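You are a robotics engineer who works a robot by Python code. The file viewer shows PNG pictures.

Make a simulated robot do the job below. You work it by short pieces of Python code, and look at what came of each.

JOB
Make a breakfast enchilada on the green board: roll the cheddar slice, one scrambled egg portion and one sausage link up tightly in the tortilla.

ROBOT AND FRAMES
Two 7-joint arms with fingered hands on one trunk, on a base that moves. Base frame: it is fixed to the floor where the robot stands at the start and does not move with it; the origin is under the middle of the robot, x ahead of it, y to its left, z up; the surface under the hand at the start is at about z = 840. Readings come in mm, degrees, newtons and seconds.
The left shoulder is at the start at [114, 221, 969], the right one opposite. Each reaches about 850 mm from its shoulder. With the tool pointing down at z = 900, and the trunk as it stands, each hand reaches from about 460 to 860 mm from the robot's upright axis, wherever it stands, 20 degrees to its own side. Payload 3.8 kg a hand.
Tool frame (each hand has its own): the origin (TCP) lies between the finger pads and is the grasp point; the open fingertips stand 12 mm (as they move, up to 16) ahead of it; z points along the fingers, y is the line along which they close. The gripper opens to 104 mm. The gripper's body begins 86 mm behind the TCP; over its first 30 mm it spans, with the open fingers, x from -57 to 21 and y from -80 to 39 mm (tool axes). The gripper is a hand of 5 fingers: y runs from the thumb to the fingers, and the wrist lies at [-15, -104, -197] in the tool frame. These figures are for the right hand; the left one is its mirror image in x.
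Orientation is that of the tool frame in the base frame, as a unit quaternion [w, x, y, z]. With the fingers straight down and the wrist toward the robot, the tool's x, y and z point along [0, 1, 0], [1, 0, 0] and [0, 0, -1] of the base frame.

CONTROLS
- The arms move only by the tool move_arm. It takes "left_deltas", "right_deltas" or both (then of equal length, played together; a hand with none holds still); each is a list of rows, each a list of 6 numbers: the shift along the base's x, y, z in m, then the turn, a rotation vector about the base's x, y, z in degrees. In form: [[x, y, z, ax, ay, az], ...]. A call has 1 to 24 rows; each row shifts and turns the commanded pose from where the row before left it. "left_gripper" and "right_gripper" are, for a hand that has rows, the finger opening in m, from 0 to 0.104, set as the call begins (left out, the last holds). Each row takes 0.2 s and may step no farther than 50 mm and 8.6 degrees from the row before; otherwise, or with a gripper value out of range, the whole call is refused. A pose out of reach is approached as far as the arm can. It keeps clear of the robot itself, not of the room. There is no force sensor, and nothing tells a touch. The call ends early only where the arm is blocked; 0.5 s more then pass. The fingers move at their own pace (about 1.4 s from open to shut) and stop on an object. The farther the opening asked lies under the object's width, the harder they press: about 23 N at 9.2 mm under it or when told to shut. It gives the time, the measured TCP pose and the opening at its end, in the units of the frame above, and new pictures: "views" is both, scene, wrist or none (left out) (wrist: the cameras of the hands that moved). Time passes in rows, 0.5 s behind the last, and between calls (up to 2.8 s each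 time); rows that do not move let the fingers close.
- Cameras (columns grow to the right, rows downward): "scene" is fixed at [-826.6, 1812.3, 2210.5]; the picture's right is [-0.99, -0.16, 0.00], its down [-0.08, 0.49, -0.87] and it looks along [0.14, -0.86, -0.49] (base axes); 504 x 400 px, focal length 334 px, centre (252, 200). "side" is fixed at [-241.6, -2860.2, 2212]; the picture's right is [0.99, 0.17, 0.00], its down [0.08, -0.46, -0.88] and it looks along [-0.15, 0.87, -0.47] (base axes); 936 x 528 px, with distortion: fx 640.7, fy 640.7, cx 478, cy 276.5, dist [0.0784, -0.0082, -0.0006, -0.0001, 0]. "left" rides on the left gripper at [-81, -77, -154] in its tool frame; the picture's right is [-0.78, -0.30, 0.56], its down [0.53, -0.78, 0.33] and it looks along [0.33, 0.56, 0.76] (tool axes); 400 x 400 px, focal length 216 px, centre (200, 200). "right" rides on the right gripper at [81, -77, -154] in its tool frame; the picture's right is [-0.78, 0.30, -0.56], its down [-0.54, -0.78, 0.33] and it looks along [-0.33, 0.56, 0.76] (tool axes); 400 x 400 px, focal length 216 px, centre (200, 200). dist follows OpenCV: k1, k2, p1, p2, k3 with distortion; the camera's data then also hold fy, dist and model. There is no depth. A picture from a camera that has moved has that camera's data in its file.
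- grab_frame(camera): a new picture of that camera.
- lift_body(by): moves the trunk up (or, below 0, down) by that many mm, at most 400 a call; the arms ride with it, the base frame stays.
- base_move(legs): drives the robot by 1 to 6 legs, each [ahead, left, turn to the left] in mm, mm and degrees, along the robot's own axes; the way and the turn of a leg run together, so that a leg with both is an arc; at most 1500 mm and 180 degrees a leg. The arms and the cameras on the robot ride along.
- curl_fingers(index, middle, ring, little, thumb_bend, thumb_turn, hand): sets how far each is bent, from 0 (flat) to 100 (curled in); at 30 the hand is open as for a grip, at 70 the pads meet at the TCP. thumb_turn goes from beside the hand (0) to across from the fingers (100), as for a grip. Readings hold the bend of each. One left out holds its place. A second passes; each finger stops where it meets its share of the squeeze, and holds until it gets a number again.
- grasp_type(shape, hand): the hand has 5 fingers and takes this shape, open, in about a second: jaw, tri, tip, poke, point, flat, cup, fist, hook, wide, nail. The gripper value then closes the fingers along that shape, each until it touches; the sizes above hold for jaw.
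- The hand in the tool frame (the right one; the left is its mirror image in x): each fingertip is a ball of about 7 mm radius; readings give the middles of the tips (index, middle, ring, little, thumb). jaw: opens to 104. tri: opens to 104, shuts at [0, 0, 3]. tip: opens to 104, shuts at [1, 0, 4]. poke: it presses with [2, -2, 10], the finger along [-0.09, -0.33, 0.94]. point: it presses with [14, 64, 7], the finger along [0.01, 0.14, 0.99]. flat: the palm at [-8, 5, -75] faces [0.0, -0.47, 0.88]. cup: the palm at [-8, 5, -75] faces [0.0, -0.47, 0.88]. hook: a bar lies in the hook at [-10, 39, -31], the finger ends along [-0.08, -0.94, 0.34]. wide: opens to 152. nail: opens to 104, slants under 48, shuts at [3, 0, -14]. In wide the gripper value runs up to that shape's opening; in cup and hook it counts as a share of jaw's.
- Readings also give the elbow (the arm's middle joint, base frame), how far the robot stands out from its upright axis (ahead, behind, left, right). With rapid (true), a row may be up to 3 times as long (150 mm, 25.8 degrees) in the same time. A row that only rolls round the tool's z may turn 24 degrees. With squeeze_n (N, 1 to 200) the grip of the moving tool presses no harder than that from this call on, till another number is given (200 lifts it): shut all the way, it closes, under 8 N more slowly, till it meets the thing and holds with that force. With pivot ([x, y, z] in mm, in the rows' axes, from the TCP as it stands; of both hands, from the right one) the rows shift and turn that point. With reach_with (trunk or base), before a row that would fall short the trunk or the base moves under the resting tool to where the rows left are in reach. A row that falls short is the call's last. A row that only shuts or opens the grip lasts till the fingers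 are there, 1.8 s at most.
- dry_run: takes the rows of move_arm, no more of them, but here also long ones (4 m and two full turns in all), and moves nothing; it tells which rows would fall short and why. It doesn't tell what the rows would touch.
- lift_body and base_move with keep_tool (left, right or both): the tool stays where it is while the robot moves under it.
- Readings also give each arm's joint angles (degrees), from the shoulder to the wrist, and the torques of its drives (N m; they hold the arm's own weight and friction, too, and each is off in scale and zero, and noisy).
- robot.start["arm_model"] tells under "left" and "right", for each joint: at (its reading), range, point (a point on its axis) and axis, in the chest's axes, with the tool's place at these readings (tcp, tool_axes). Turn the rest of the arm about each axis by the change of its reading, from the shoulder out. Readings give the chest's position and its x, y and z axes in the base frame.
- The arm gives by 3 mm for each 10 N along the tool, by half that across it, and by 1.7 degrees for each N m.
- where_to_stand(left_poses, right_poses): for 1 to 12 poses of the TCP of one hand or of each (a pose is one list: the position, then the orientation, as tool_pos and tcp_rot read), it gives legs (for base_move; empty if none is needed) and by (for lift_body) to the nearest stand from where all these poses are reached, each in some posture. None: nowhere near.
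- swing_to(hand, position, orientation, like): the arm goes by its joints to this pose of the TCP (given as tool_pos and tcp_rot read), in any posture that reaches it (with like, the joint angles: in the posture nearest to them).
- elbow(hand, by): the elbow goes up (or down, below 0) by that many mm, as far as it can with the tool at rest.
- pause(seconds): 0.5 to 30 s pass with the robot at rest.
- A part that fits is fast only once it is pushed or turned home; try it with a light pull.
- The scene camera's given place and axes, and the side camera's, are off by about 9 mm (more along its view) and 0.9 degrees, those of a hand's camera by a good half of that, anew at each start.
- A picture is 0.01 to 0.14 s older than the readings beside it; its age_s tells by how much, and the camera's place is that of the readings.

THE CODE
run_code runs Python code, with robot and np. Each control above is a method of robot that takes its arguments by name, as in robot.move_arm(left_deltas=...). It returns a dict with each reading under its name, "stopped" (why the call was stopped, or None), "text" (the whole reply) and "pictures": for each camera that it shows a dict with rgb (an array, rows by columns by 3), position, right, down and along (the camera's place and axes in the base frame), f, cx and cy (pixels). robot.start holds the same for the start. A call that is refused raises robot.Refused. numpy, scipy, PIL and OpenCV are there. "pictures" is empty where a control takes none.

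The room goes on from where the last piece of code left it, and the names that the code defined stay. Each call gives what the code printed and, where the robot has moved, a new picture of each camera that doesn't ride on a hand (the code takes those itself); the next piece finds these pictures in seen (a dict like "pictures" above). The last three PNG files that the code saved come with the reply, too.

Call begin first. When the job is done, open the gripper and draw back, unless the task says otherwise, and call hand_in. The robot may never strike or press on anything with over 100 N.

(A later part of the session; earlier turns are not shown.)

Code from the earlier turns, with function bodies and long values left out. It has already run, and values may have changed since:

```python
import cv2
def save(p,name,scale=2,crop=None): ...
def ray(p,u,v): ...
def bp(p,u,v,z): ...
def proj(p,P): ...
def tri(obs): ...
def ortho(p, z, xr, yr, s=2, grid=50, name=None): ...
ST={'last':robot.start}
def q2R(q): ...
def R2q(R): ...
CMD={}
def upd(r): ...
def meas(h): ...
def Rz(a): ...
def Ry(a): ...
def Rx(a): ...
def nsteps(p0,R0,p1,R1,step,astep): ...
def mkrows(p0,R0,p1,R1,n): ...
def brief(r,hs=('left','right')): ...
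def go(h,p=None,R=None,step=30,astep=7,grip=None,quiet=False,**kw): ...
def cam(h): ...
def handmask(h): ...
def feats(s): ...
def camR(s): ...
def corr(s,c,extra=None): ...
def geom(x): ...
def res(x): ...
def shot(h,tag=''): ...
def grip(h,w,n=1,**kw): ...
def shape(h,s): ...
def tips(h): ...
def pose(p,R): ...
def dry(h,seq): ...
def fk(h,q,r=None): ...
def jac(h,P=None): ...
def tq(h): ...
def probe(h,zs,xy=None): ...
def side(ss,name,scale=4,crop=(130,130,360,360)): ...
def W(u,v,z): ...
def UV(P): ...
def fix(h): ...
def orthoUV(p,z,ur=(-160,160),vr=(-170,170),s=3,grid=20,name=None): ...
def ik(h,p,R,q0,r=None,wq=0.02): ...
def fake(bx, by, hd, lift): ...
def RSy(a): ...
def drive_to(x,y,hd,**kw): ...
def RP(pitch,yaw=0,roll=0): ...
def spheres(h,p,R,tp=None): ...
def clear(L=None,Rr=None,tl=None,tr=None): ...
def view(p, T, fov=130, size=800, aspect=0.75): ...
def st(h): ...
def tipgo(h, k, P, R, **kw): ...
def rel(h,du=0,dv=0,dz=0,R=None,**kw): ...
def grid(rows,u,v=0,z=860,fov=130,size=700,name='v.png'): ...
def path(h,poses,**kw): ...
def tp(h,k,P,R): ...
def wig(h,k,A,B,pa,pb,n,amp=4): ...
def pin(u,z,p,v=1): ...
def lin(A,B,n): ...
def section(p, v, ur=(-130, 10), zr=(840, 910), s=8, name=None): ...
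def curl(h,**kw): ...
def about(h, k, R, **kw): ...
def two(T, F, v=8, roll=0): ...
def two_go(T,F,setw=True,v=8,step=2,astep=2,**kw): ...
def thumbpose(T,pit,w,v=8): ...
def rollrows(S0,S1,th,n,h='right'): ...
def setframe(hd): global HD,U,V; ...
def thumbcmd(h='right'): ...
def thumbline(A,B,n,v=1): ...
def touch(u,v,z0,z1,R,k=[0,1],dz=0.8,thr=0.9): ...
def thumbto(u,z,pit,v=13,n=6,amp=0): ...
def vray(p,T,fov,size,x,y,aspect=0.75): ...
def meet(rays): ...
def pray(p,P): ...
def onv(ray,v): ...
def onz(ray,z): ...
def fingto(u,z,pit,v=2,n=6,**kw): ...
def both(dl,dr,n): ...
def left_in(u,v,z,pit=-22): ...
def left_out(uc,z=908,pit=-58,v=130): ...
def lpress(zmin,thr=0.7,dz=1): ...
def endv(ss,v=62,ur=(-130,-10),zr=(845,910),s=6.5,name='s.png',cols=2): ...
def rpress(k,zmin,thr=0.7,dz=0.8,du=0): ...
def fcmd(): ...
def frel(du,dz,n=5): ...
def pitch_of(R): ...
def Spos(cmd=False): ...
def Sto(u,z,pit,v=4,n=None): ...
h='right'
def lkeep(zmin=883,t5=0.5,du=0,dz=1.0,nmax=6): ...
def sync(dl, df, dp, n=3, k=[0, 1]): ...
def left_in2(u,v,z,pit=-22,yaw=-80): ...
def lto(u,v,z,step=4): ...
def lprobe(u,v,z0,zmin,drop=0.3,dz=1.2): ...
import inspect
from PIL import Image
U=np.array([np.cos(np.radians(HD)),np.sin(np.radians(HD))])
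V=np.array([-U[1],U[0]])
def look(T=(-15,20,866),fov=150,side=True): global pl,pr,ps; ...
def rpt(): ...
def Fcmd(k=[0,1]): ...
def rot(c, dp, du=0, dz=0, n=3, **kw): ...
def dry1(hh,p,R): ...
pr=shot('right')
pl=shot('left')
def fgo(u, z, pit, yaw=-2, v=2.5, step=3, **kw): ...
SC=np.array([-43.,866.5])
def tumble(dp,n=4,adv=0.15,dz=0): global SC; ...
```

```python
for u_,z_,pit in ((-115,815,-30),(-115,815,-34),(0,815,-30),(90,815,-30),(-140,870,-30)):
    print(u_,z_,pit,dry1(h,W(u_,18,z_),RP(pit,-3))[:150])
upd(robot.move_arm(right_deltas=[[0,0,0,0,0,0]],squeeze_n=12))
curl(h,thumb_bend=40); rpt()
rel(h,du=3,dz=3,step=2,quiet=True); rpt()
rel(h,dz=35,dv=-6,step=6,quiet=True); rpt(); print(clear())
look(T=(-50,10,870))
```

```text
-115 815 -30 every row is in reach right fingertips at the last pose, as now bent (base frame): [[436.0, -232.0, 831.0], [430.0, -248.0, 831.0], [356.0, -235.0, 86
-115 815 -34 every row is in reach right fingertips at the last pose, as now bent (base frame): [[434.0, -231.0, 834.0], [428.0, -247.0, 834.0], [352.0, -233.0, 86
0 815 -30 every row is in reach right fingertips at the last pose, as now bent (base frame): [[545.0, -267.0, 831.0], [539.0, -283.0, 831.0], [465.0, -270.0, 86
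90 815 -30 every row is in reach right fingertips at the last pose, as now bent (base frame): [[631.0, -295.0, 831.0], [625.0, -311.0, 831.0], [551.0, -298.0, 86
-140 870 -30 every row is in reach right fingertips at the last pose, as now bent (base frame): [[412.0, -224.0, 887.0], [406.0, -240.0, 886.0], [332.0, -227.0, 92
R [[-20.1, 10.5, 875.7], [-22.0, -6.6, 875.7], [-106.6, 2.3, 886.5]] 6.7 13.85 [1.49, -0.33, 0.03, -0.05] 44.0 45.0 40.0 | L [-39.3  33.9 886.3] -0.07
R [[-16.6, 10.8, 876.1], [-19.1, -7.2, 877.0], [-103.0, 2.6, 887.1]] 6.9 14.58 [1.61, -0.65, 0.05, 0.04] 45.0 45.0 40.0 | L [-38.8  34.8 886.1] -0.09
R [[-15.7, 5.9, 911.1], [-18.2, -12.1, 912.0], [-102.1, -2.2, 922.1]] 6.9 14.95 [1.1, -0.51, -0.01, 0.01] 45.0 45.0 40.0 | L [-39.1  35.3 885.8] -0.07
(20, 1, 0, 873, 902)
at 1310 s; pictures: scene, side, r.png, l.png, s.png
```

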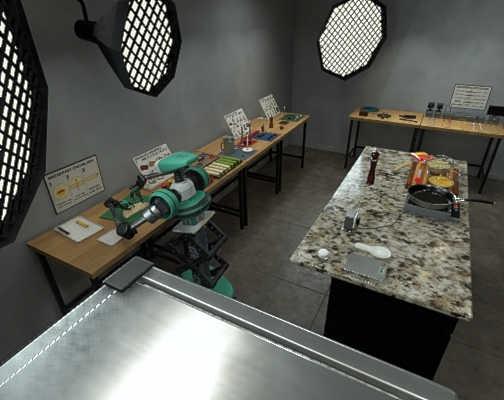

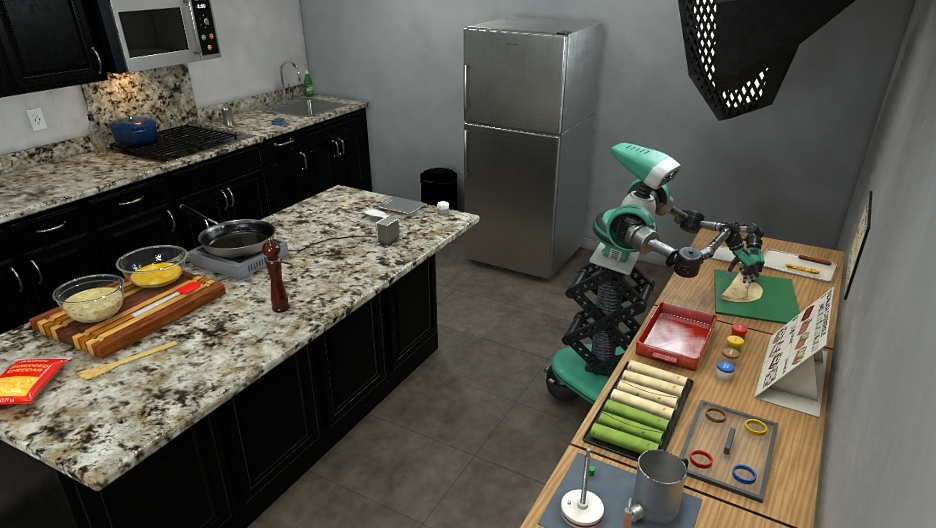

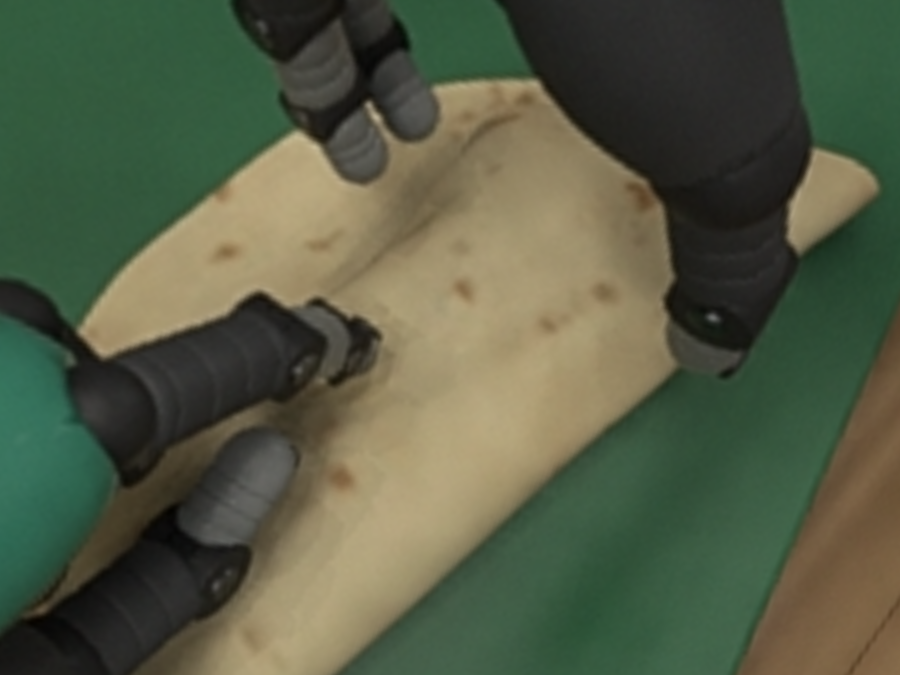

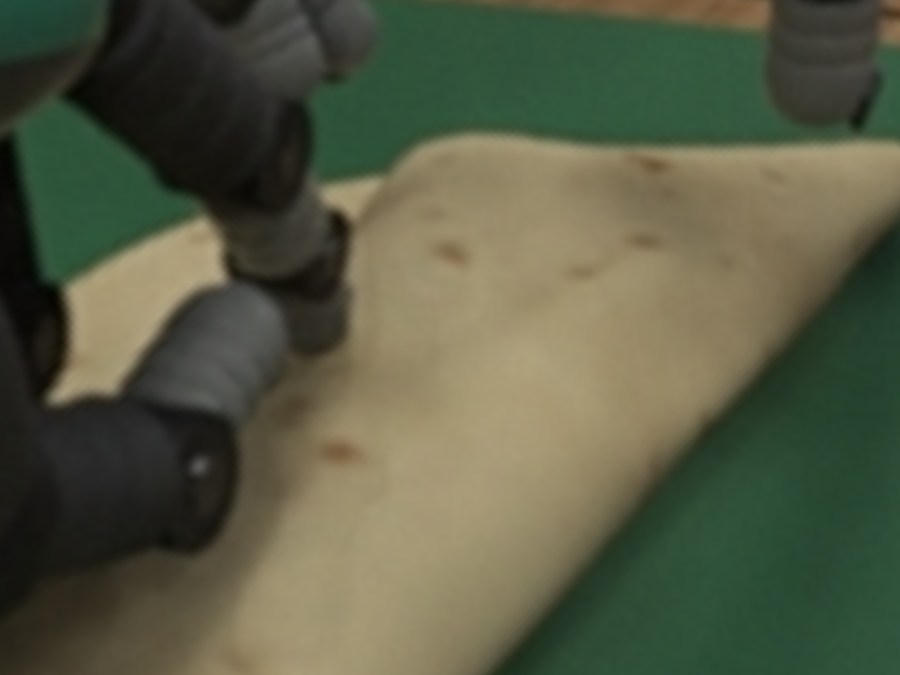

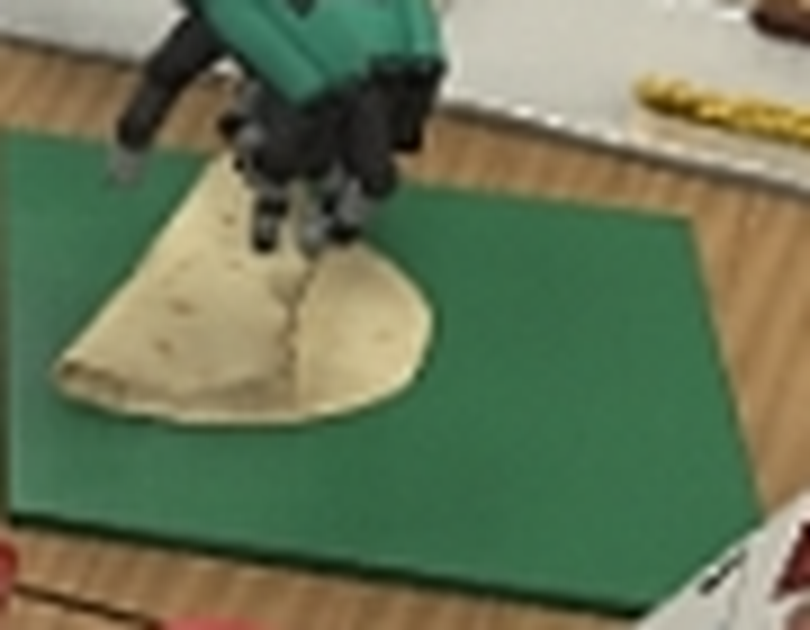

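```python
tg=(W(5,-135,915),RP(40,0))
print(dry1(h,*tg)[:100],clear(Rr=tg))
go(h,W(-50,-50,935),RP(12,-2),step=15,astep=4,quiet=True); print(clear())
go(h,*tg,step=15,astep=4,quiet=True); rpt()
pr=shot('right'); print(UV(pr['position']))
a=orthoUV(pr,855,ur=(-130,70),vr=(-150,160),s=3,name='a.png')
Image.fromarray(view(pr,W(-30,-20,860),fov=170,size=1000)).save('b.png')
```

```text
every row is in reach right fingertips at the last pose, as now bent (base frame): [[495.0, -410.0,  (157, 0, 0, 873, 876)
(69, 1, 0, 874, 913)
R [[33.3, -129.4, 887.4], [32.0, -147.5, 888.9], [-33.0, -140.6, 943.4]] 39.9 17.76 [1.12, -0.01, -0.1, -0.03] 45.0 45.0 40.0 | L [-39.6  33.9 886.7] -0.08
[  40.0820952   -52.31066742 1086.32881273]
at 1314 s; pictures: scene, side, a.png, b.png
```

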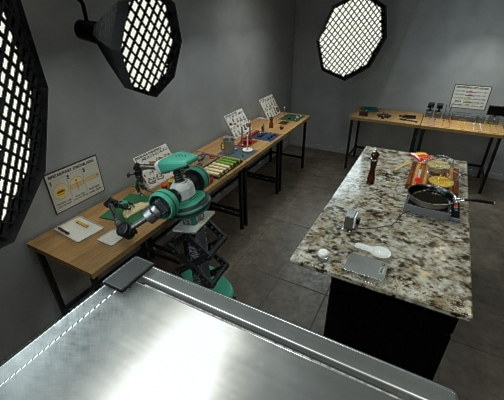

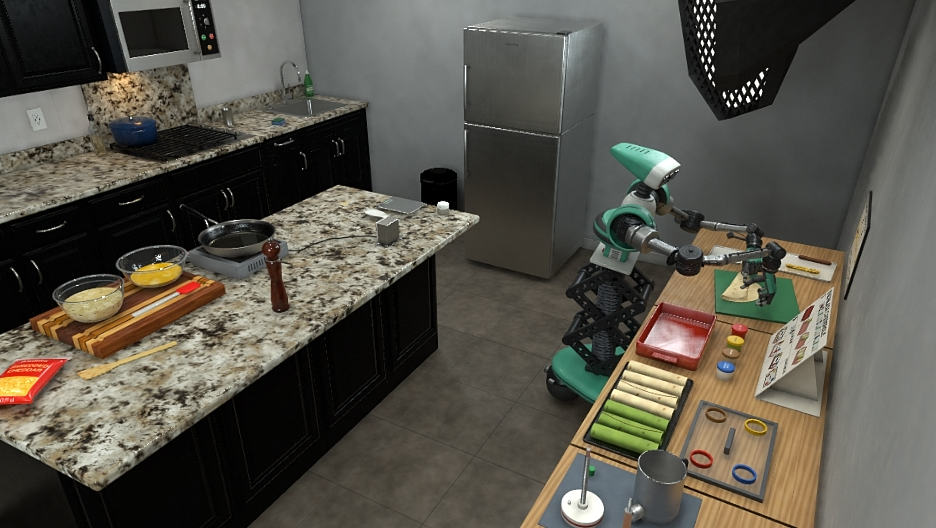

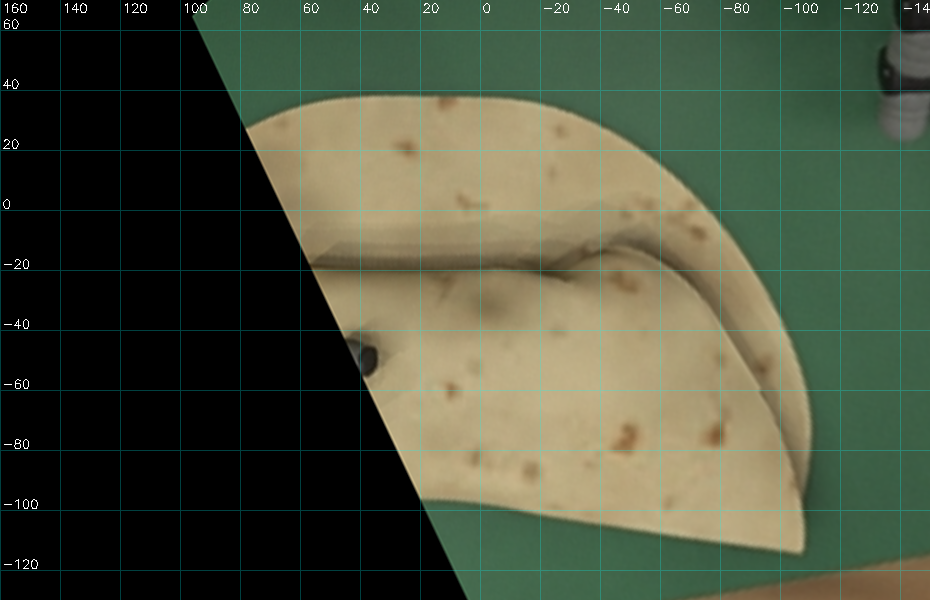

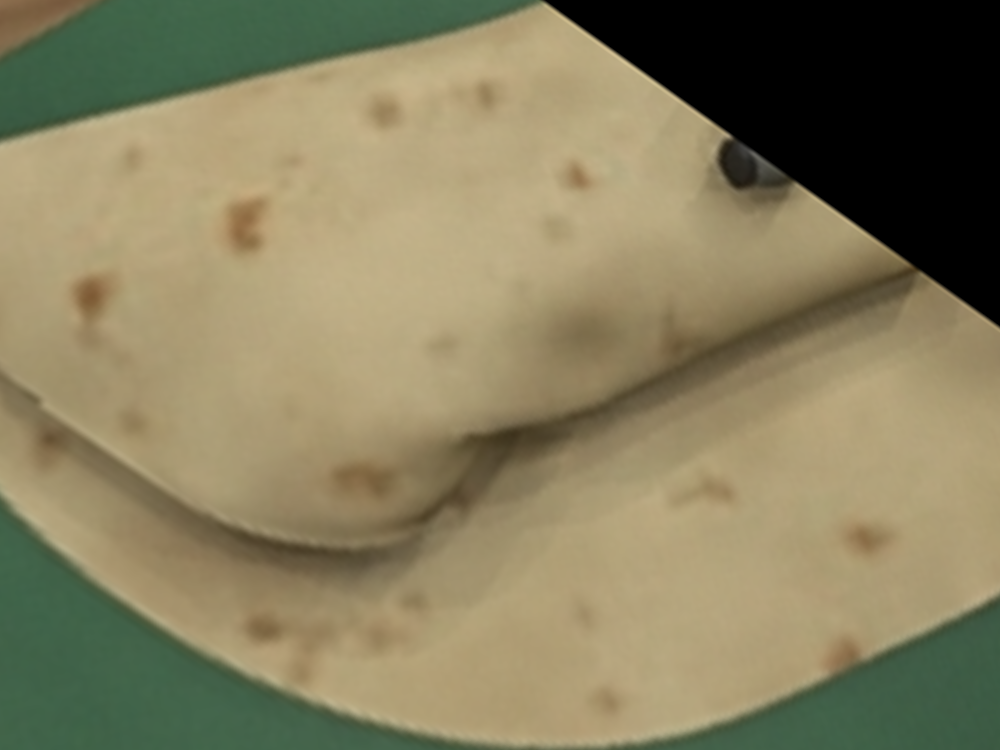

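```python
for tg in ((W(-60,-90,960),RP(15,-2)),(W(-140,-30,945),RP(-15,-3)),(W(-160,0,925),RP(-30,-3))):
    print(clear(Rr=tg)); go(h,*tg,step=20,astep=5,quiet=True)
rpt()
r=shape(h,'flat'); r=ST['last']; print(r['right_bend'],r['right_fingertips']); print(np.round(UV(tips(h)),1).tolist())
r=upd(robot.pause(seconds=0.8)); print(r['right_bend'],r['right_fingertips']); st('right')
pl=shot('left'); pr=shot('right')
Image.fromarray(pl['rgb']).resize((900,900),Image.LANCZOS).save('l.png')
Image.fromarray(pr['rgb']).resize((900,900),Image.LANCZOS).save('r.png')
ps=robot.grab_frame(camera='side')['pictures']['side']
Image.fromarray(ps['rgb'][225:335,665:805]).resize((980,770),Image.LANCZOS).save('s.png')
```

```text
(110, 4, 0, 874, 936)
(74, 4, 0, 874, 919)
(73, 4, 0, 872, 888)
R [[-121.1, 4.6, 941.5], [-124.0, -13.3, 940.9], [-197.1, -2.5, 898.7]] -29.9 10.34 [1.87, -0.87, -0.4, 0.0] 45.0 45.0 40.0 | L [-38.3  34.4 885.8] -0.05
[2.0, 5.0, 8.0, 17.0, 33.0, 16.0] [[11.0, 93.8, -21.9], [-11.0, 100.5, -13.4], [-32.3, 89.5, -15.1], [-54.4, 66.0, -26.6], [47.4, 51.3, -45.3]]
[[-87.8, 7.7, 990.5], [-78.9, -14.8, 986.4], [-90.3, -35.5, 982.3], [-117.5, -56.3, 980.6], [-134.4, 46.5, 989.6]]
[0.0, 0.0, 0.0, 0.0, 70.0, 0.0] [[11.1, 95.9, -24.7], [-11.5, 106.0, -20.5], [-31.4, 97.8, -23.6], [-54.9, 75.5, -36.2], [39.8, 56.8, -47.1]]
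right tcp [-1.586e+02  2.000e-01  9.247e+02] err [ 1.4  0.2 -0.3] w 0.0 tips [[-87.3, 7.6, 993.9], [-77.6, -15.5, 995.3], [-87.3, -35.0, 993.8], [-130.9, 38.5, 993.9]] tq [10.71, -0.56, 6.39, 1.73, -1.01, -0.37, 0.03] elb [ 187. -504. 1068.]
at 1320 s; pictures: scene, side, l.png, r.png, s.png
```

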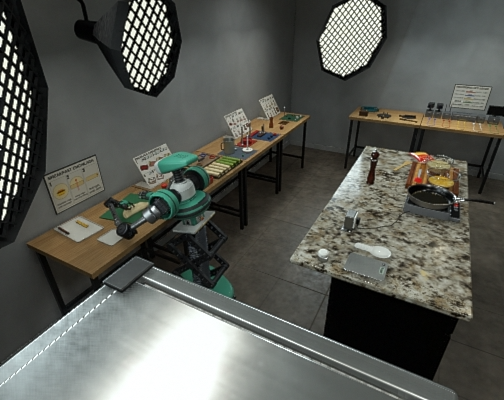

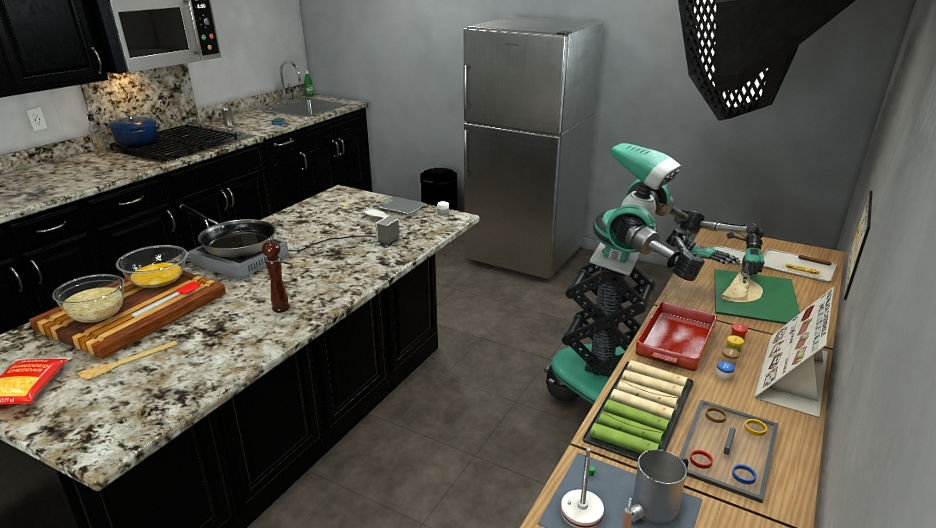

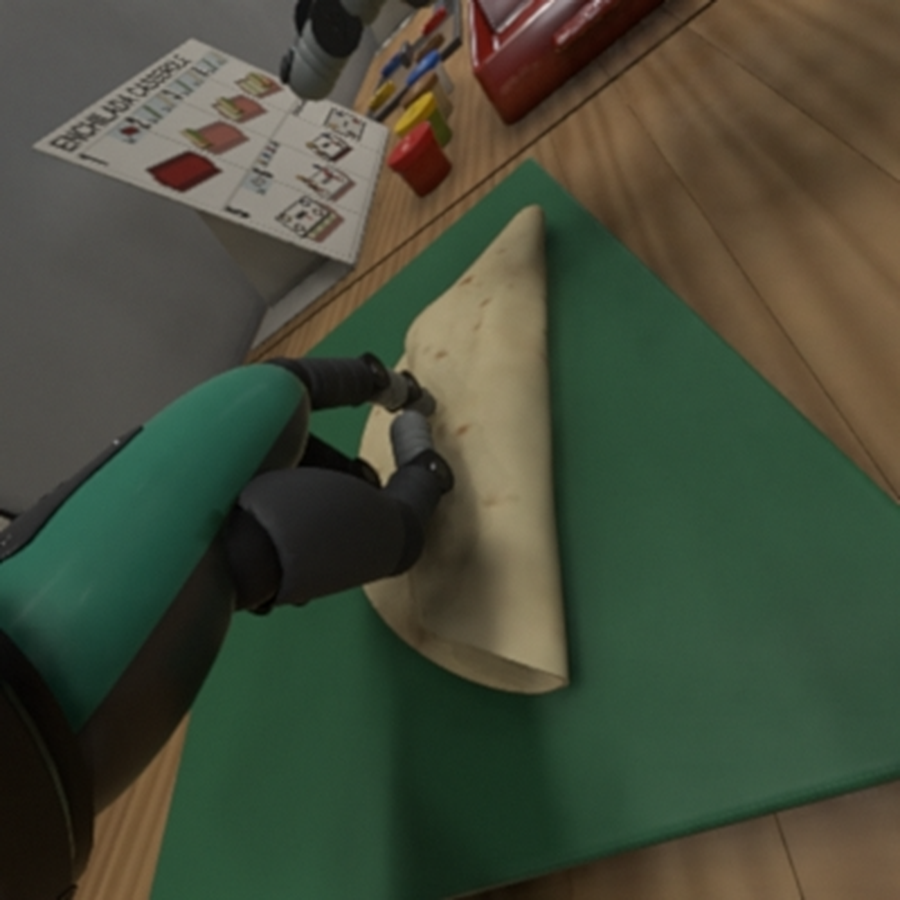

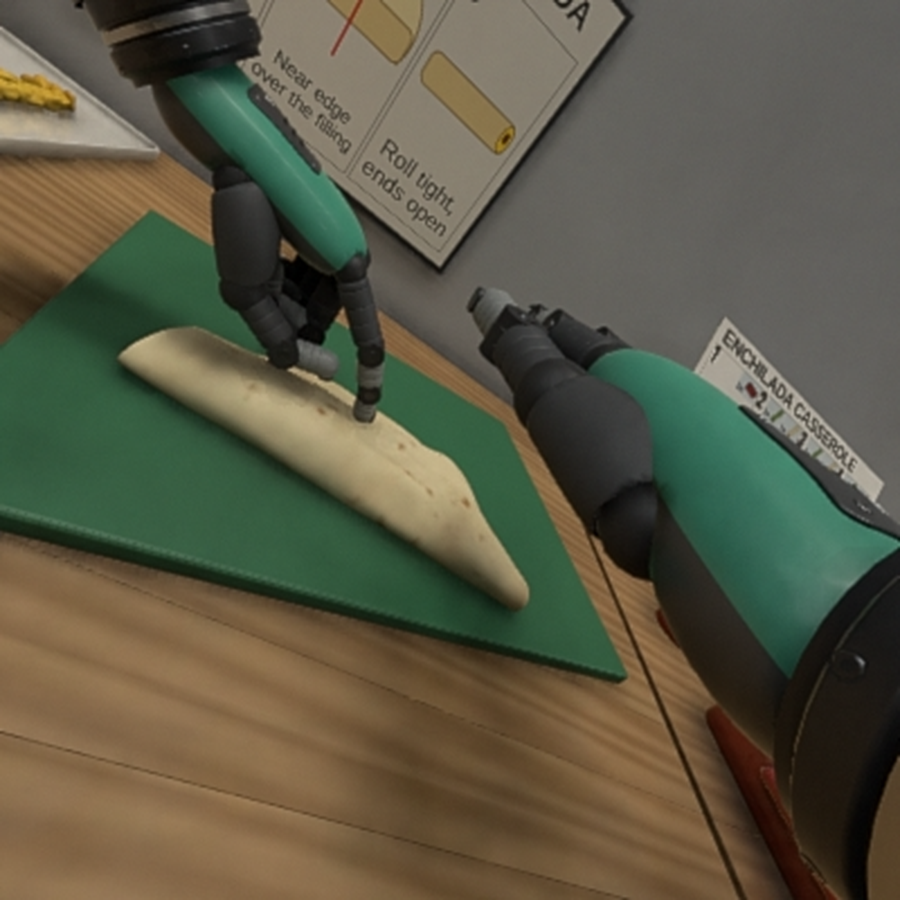

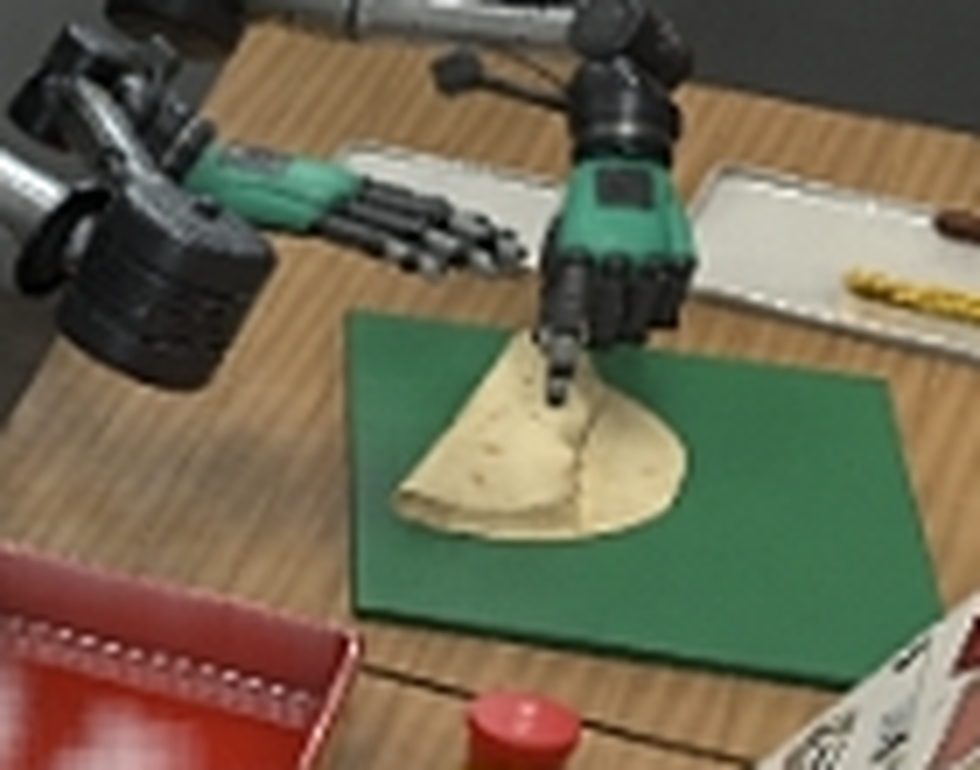

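```python
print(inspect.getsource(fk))
am=robot.start['arm_model']['right']; print(type(am), am.keys() if hasattr(am,'keys') else am)
RF=RP(-26.5,-3)
t=np.array(ST['last']['right_fingertips'])
x=tp(h,0,W(-34,12,925),RF); print(UV(x[0]),clear(Rr=x)); print(np.round(UV(x[0]+x[1].apply(t)),1))
go(h,*tp(h,0,W(-70,8,940),RF),step=15,astep=4,quiet=True); st('right'); rpt()
```

```text
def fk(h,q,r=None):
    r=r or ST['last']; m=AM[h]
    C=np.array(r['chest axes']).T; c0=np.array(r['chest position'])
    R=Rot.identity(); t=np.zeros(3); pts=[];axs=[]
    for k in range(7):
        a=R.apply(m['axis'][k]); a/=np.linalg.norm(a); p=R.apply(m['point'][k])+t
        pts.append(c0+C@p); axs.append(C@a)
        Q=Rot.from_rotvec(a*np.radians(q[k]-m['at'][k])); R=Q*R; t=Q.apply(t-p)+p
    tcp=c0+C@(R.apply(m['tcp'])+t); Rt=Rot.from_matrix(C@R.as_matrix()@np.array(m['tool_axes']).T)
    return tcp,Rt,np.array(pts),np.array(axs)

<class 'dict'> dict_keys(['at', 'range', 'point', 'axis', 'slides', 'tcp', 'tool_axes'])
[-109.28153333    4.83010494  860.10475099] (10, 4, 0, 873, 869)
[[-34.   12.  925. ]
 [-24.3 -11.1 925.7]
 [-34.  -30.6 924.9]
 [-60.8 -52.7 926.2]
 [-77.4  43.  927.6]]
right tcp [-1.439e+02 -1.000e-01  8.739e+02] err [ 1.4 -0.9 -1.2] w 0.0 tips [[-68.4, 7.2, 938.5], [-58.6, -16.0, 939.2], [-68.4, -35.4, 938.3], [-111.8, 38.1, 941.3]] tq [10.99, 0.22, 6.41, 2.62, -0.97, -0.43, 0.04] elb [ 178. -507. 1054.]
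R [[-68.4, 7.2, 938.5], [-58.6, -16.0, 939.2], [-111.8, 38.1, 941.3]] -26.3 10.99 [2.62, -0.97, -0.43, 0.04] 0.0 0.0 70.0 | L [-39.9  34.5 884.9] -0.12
at 1322 s; pictures: scene, side
```

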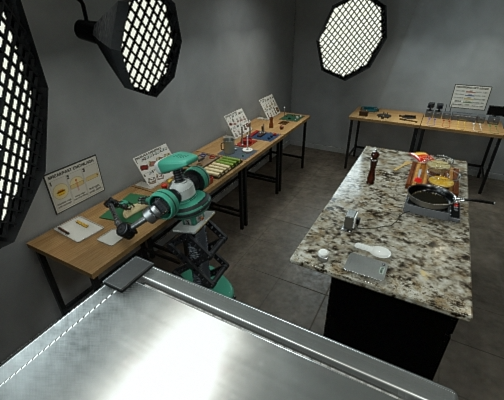

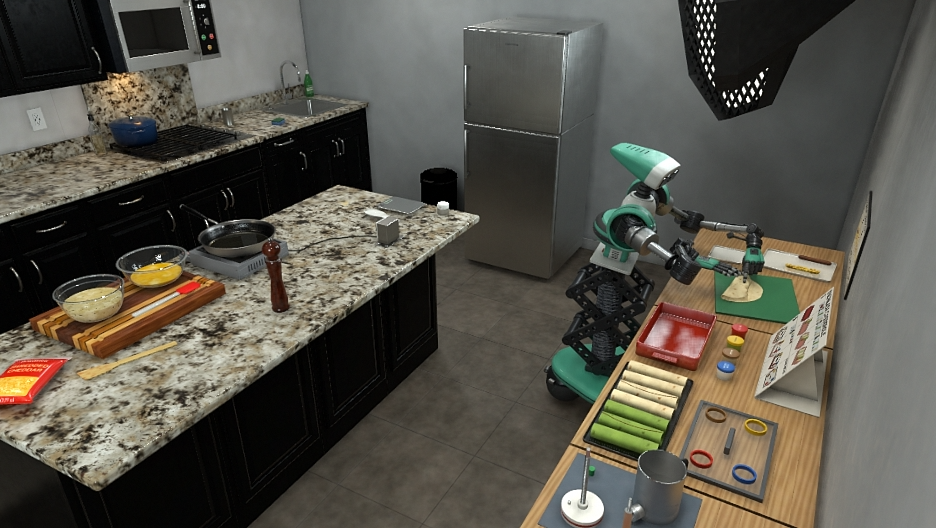

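```python
r=ST['last']; q=r['right_joint angles']; print(q)
tcp,Rt,pts,axs=fk(h,q); print(np.round(UV(tcp)),np.round(UV(pts)).tolist()); print(np.round(np.c_[axs[:,:2]@U,axs[:,:2]@V,axs[:,2]],2).tolist())
ps=robot.grab_frame(camera='side')['pictures']['side']
im=cv2.resize(ps['rgb'][205:375,625:815],None,fx=5,fy=5,interpolation=cv2.INTER_CUBIC)
uv=proj(ps,pts)
for k,x in enumerate(uv):
    c=(int((x[0]-625)*5),int((x[1]-205)*5)); cv2.circle(im,c,5,(255,0,0),-1); cv2.putText(im,str(k+1),c,0,0.8,(255,255,0),2)
Image.fromarray(im).save('s.png')
# dish corners on a plane
def bp(p,px,z):
    d=np.array(p['right'])*(px[0]-p['cx'])/p['f']+np.array(p['down'])*(px[1]-p['cy'])/p['f']+np.array(p['along']); o=np.array(p['position']); return o+d*(z-o[2])/d[2]
for px in ((660,304),(716,316),(702,357),(637,346)): print(px,np.round(UV(bp(ps,px,890))))
print(np.round(UV(bp(ps,(714,271),851))),np.round(UV(bp(ps,(716,312),851))))
```

```text
[84.6, 32.1, -104.6, 134.8, 5.9, -107.6, 107.0]
[-145.   -0.  876.] [[-506.0, -141.0, 1129.0], [-501.0, -210.0, 1129.0], [-425.0, -251.0, 1110.0], [-238.0, -319.0, 1056.0], [-249.0, -214.0, 1031.0], [-327.0, -6.0, 1006.0], [-278.0, -9.0, 981.0]]
[[0.08, -1.0, 0.0], [-0.25, -0.02, -0.97], [0.86, -0.46, -0.21], [0.35, 0.24, 0.9], [-0.35, 0.93, -0.11], [0.44, 0.27, 0.86], [0.89, -0.05, -0.45]]
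(660, 304) [-300. -357.  890.]
(716, 316) [ -82. -347.  890.]
(702, 357) [ -77. -659.  890.]
(637, 346) [-300. -698.  890.]
[-164.  126.  851.] [ -93. -246.  851.]
at 1322 s; pictures: s.png
```

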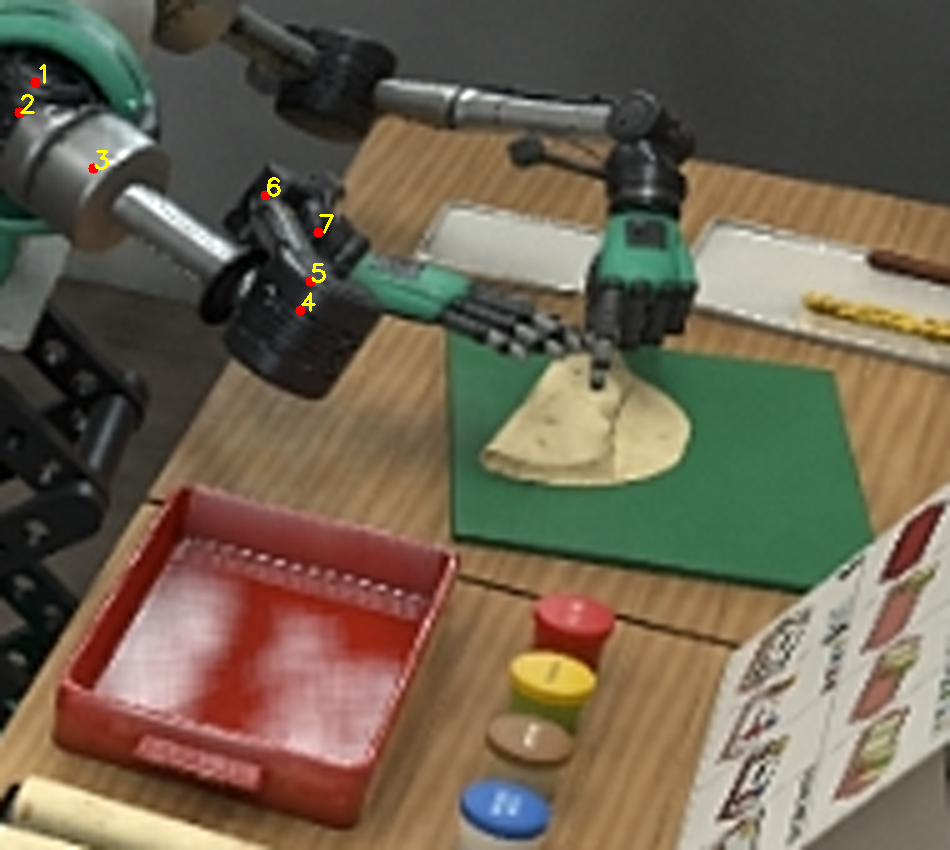

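```python
def igo(u,v,z,R=None,step=5):
    R=R or CMD[h][1]; e=UV(tips(h))[0]-Fcmd(0)
    go(h,*tp(h,0,W(u-e[0],v-e[1],z-e[2]),R),step=step,astep=3,quiet=True)
def frp():
    r=ST['last']; q=r['right_joint torques']
    print('idx',np.round(UV(tips(h))[0],1),'mid',np.round(UV(tips(h))[1],1),'pit',round(pitch_of(meas(h)[1]),1),'t',q[4:],'bend',r['right_bend'][:4],'| L',np.round(UV(tips('left'))[0],1),r['left_joint torques'][4])
igo(-36,10,915,step=8); frp(); print(clear())
igo(-34,11,899,step=4); frp(); print(clear())
T5=[ST['last']['right_joint torques'][4]]
for i in range(2):
    rel(h,dz=-1.5,step=2,quiet=True); frp(); T5.append(ST['last']['right_joint torques'][4])
T0=np.mean(T5); print(T0)
for i in range(12):
    rel(h,dz=-1.3,step=2,quiet=True); frp()
    if ST['last']['right_joint torques'][4]-T0>0.8: break
look(T=(-50,10,872))
```

```text
idx [-34.2  11.5 915.5] mid [-24.4 -11.6 916.2] pit -26.3 t [-1.15, -0.48, 0.06] bend [0.0, 0.0, 0.0, 0.0] | L [-39.9  33.8 885. ] 0.01
(10, 2, 0, 874, 861)
idx [-36.4  11.2 898.3] mid [-26.6 -12.  899. ] pit -26.3 t [-1.14, -0.35, 0.05] bend [0.0, 0.0, 0.0, 0.0] | L [-40.2  33.9 885.1] -0.06
(6, 1, 0, 874, 844)
idx [-35.   10.8 897.8] mid [-25.2 -12.4 898.5] pit -26.3 t [-1.14, -0.39, 0.04] bend [0.0, 0.0, 0.0, 0.0] | L [-40.2  33.9 885.1] -0.05
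idx [-35.4  11.6 897.3] mid [-25.7 -11.6 898. ] pit -26.3 t [-1.13, -0.36, 0.07] bend [0.0, 0.0, 0.0, 0.0] | L [-40.2  33.8 885.1] -0.05
-1.1366666666666665
idx [-35.5  10.6 895.4] mid [-25.8 -12.5 896.1] pit -26.3 t [-1.15, -0.41, 0.06] bend [0.0, 0.0, 0.0, 0.0] | L [-40.   33.9 884.9] -0.06
idx [-36.4  10.5 893.7] mid [-26.6 -12.6 894.4] pit -26.3 t [-1.13, -0.42, 0.07] bend [0.0, 0.0, 0.0, 0.0] | L [-40.   33.9 884.9] -0.06
idx [-35.5   9.8 892.8] mid [-25.7 -13.4 893.5] pit -26.3 t [-1.09, -0.42, 0.03] bend [0.0, 0.0, 0.0, 0.0] | L [-40.   33.9 884.9] -0.05
idx [-36.2  10.9 891.9] mid [-26.4 -12.2 892.6] pit -26.3 t [-1.13, -0.4, 0.07] bend [0.0, 0.0, 0.0, 0.0] | L [-40.   33.9 884.9] -0.06
idx [-35.2  11.2 890.7] mid [-25.5 -11.9 891.4] pit -26.3 t [-1.16, -0.43, 0.06] bend [0.0, 0.0, 0.0, 0.0] | L [-40.   33.9 884.9] -0.05
idx [-33.6  11.5 889. ] mid [-23.9 -11.6 889.7] pit -26.3 t [-1.08, -0.45, 0.0] bend [0.0, 0.0, 0.0, 0.0] | L [-40.1  33.9 885.1] -0.02
idx [-33.9  11.3 888.2] mid [-24.7 -11.7 888.4] pit -26.3 t [-1.12, -0.38, 0.06] bend [0.0, 0.0, 0.0, 0.0] | L [-39.9  33.9 884.8] 0.03
idx [-33.8  10.1 887.2] mid [-24.7 -12.9 887.4] pit -26.3 t [-1.06, -0.42, 0.02] bend [0.0, 0.0, 0.0, 0.0] | L [-40.1  32.9 884.8] -0.06
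idx [-34.9  10.7 886.5] mid [-25.8 -12.3 886.7] pit -26.5 t [-0.95, -0.46, -0.03] bend [0.0, 0.0, 0.0, 0.0] | L [-40.1  33.  884.8] -0.05
idx [-35.   11.2 884.8] mid [-26.  -12.7 884.9] pit -26.5 t [-0.85, -0.35, -0.02] bend [0.0, 0.0, 0.0, 0.0] | L [-40.5  35.3 884.9] 0.0
idx [-34.1  11.3 884.9] mid [-26.  -13.  884.4] pit -26.7 t [-0.6, -0.35, -0.01] bend [0.0, 0.0, 0.0, 0.0] | L [-39.6  34.7 884.8] -0.06
idx [-33.6  11.7 885.9] mid [-24.8 -12.4 884.8] pit -26.8 t [-0.31, -0.15, -0.07] bend [0.0, 0.0, 0.0, 0.0] | L [-38.6  32.9 887.1] 0.02
at 1332 s; pictures: scene, side, r.png, l.png, s.png
```

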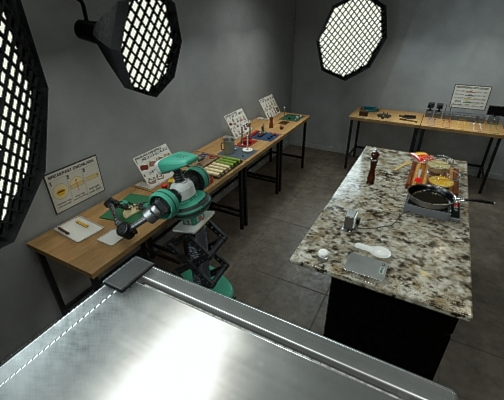

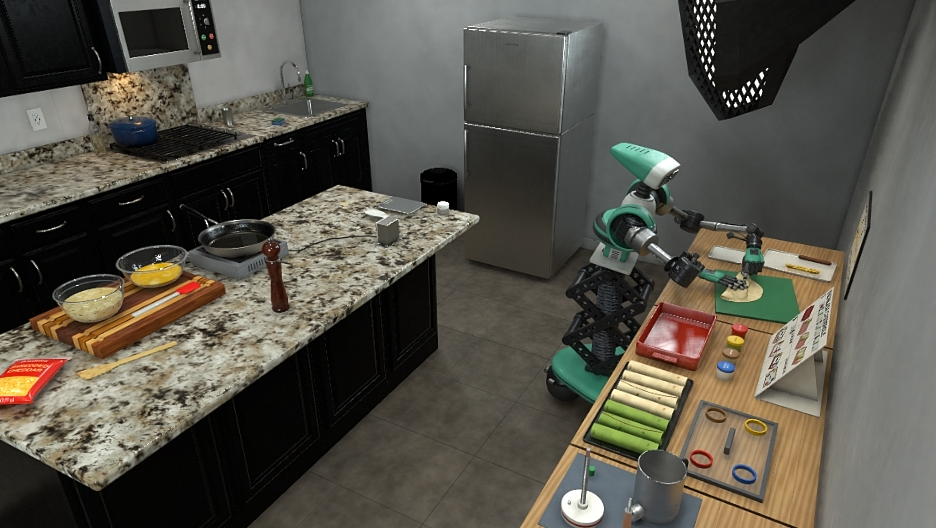

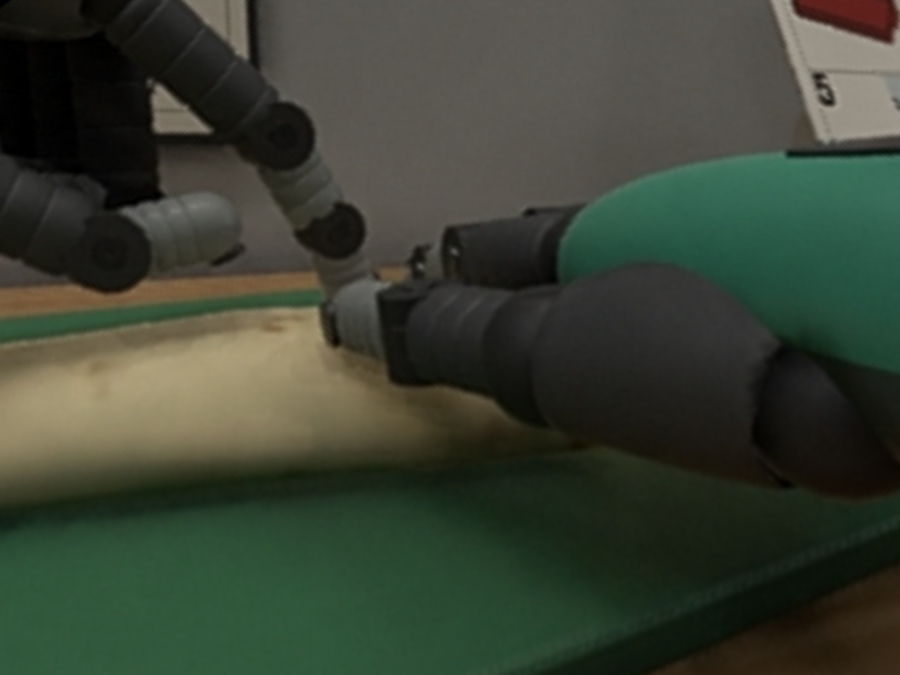

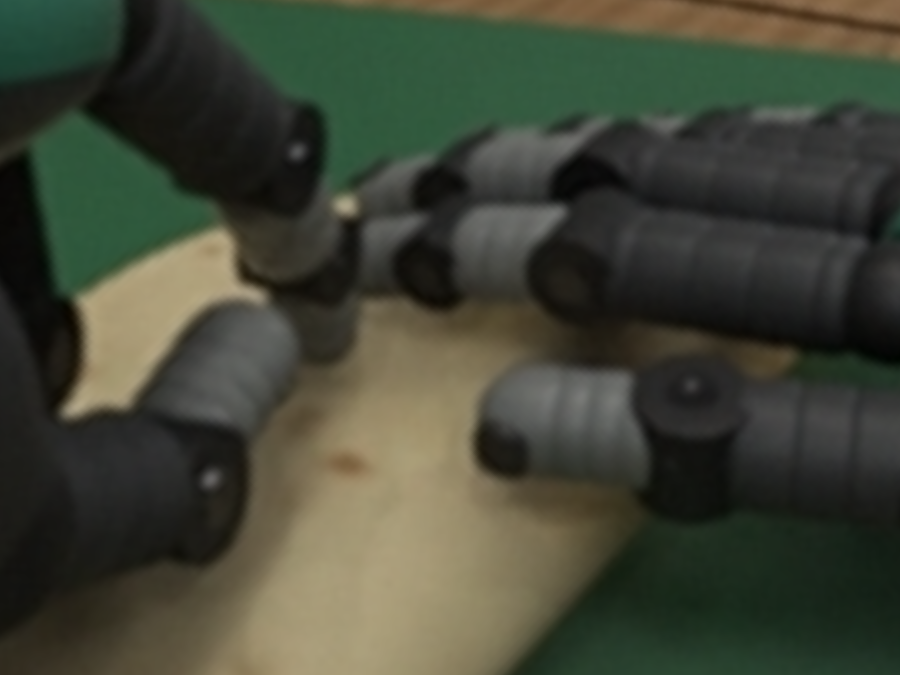

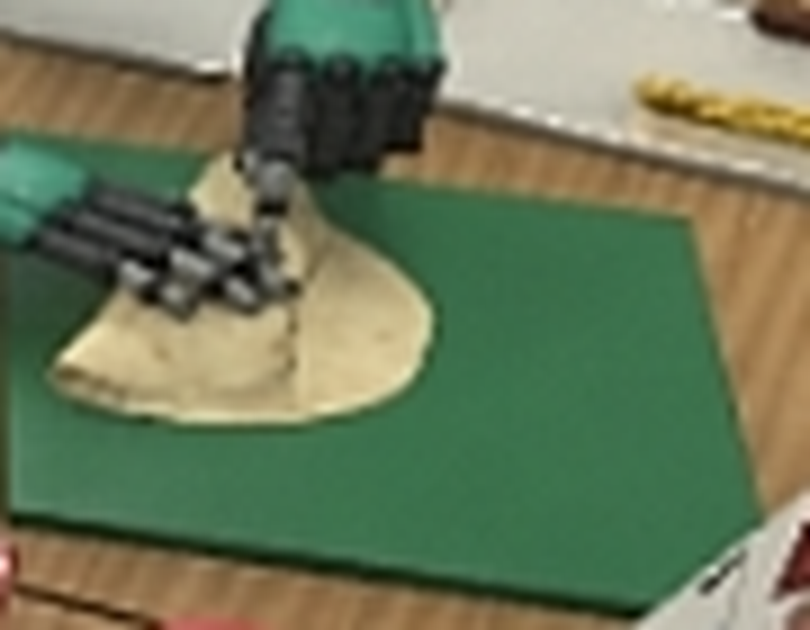

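```python
rel(h,dz=-0.7,step=2,quiet=True); frp()
rel('left',dz=8,step=2,quiet=True); frp()
lto(-35,55,912,step=7); frp()
x=tp('left',0,W(95,75,910),CMD['left'][1]); print(dry1('left',*x)[:120],clear(L=x))
lto(95,75,910,step=15); frp()
look(T=(-30,20,868),fov=190)
```

```text
idx [-33.6  11.7 886.2] mid [-24.9 -12.4 885.1] pit -27.0 t [-0.14, 0.11, -0.06] bend [0.0, 0.0, 0.0, 0.0] | L [-38.5  32.9 885.8] 0.1
idx [-33.8  11.6 884.8] mid [-24.9 -12.5 885.6] pit -27.3 t [0.02, 0.05, -0.04] bend [0.0, 0.0, 0.0, 0.0] | L [-39.8  34.4 892.6] 0.81
idx [-35.8  11.7 885. ] mid [-25.4 -12.1 885.4] pit -27.3 t [0.26, 0.16, -0.15] bend [0.0, 0.0, 0.0, 0.0] | L [-35.1  54.2 911.3] 0.74
every row is in reach left fingertips at the last pose, as now bent (base frame): [[616.0, -233.0, 909.0], [649.0, -156. (130, 0, 0, 900, 825)
idx [-34.6  11.8 885.8] mid [-25.5 -11.9 885.3] pit -27.2 t [0.31, 0.13, -0.12] bend [0.0, 0.0, 0.0, 0.0] | L [ 92.7  75.6 911. ] 0.94
at 1338 s; pictures: scene, side, r.png, l.png, s.png
```

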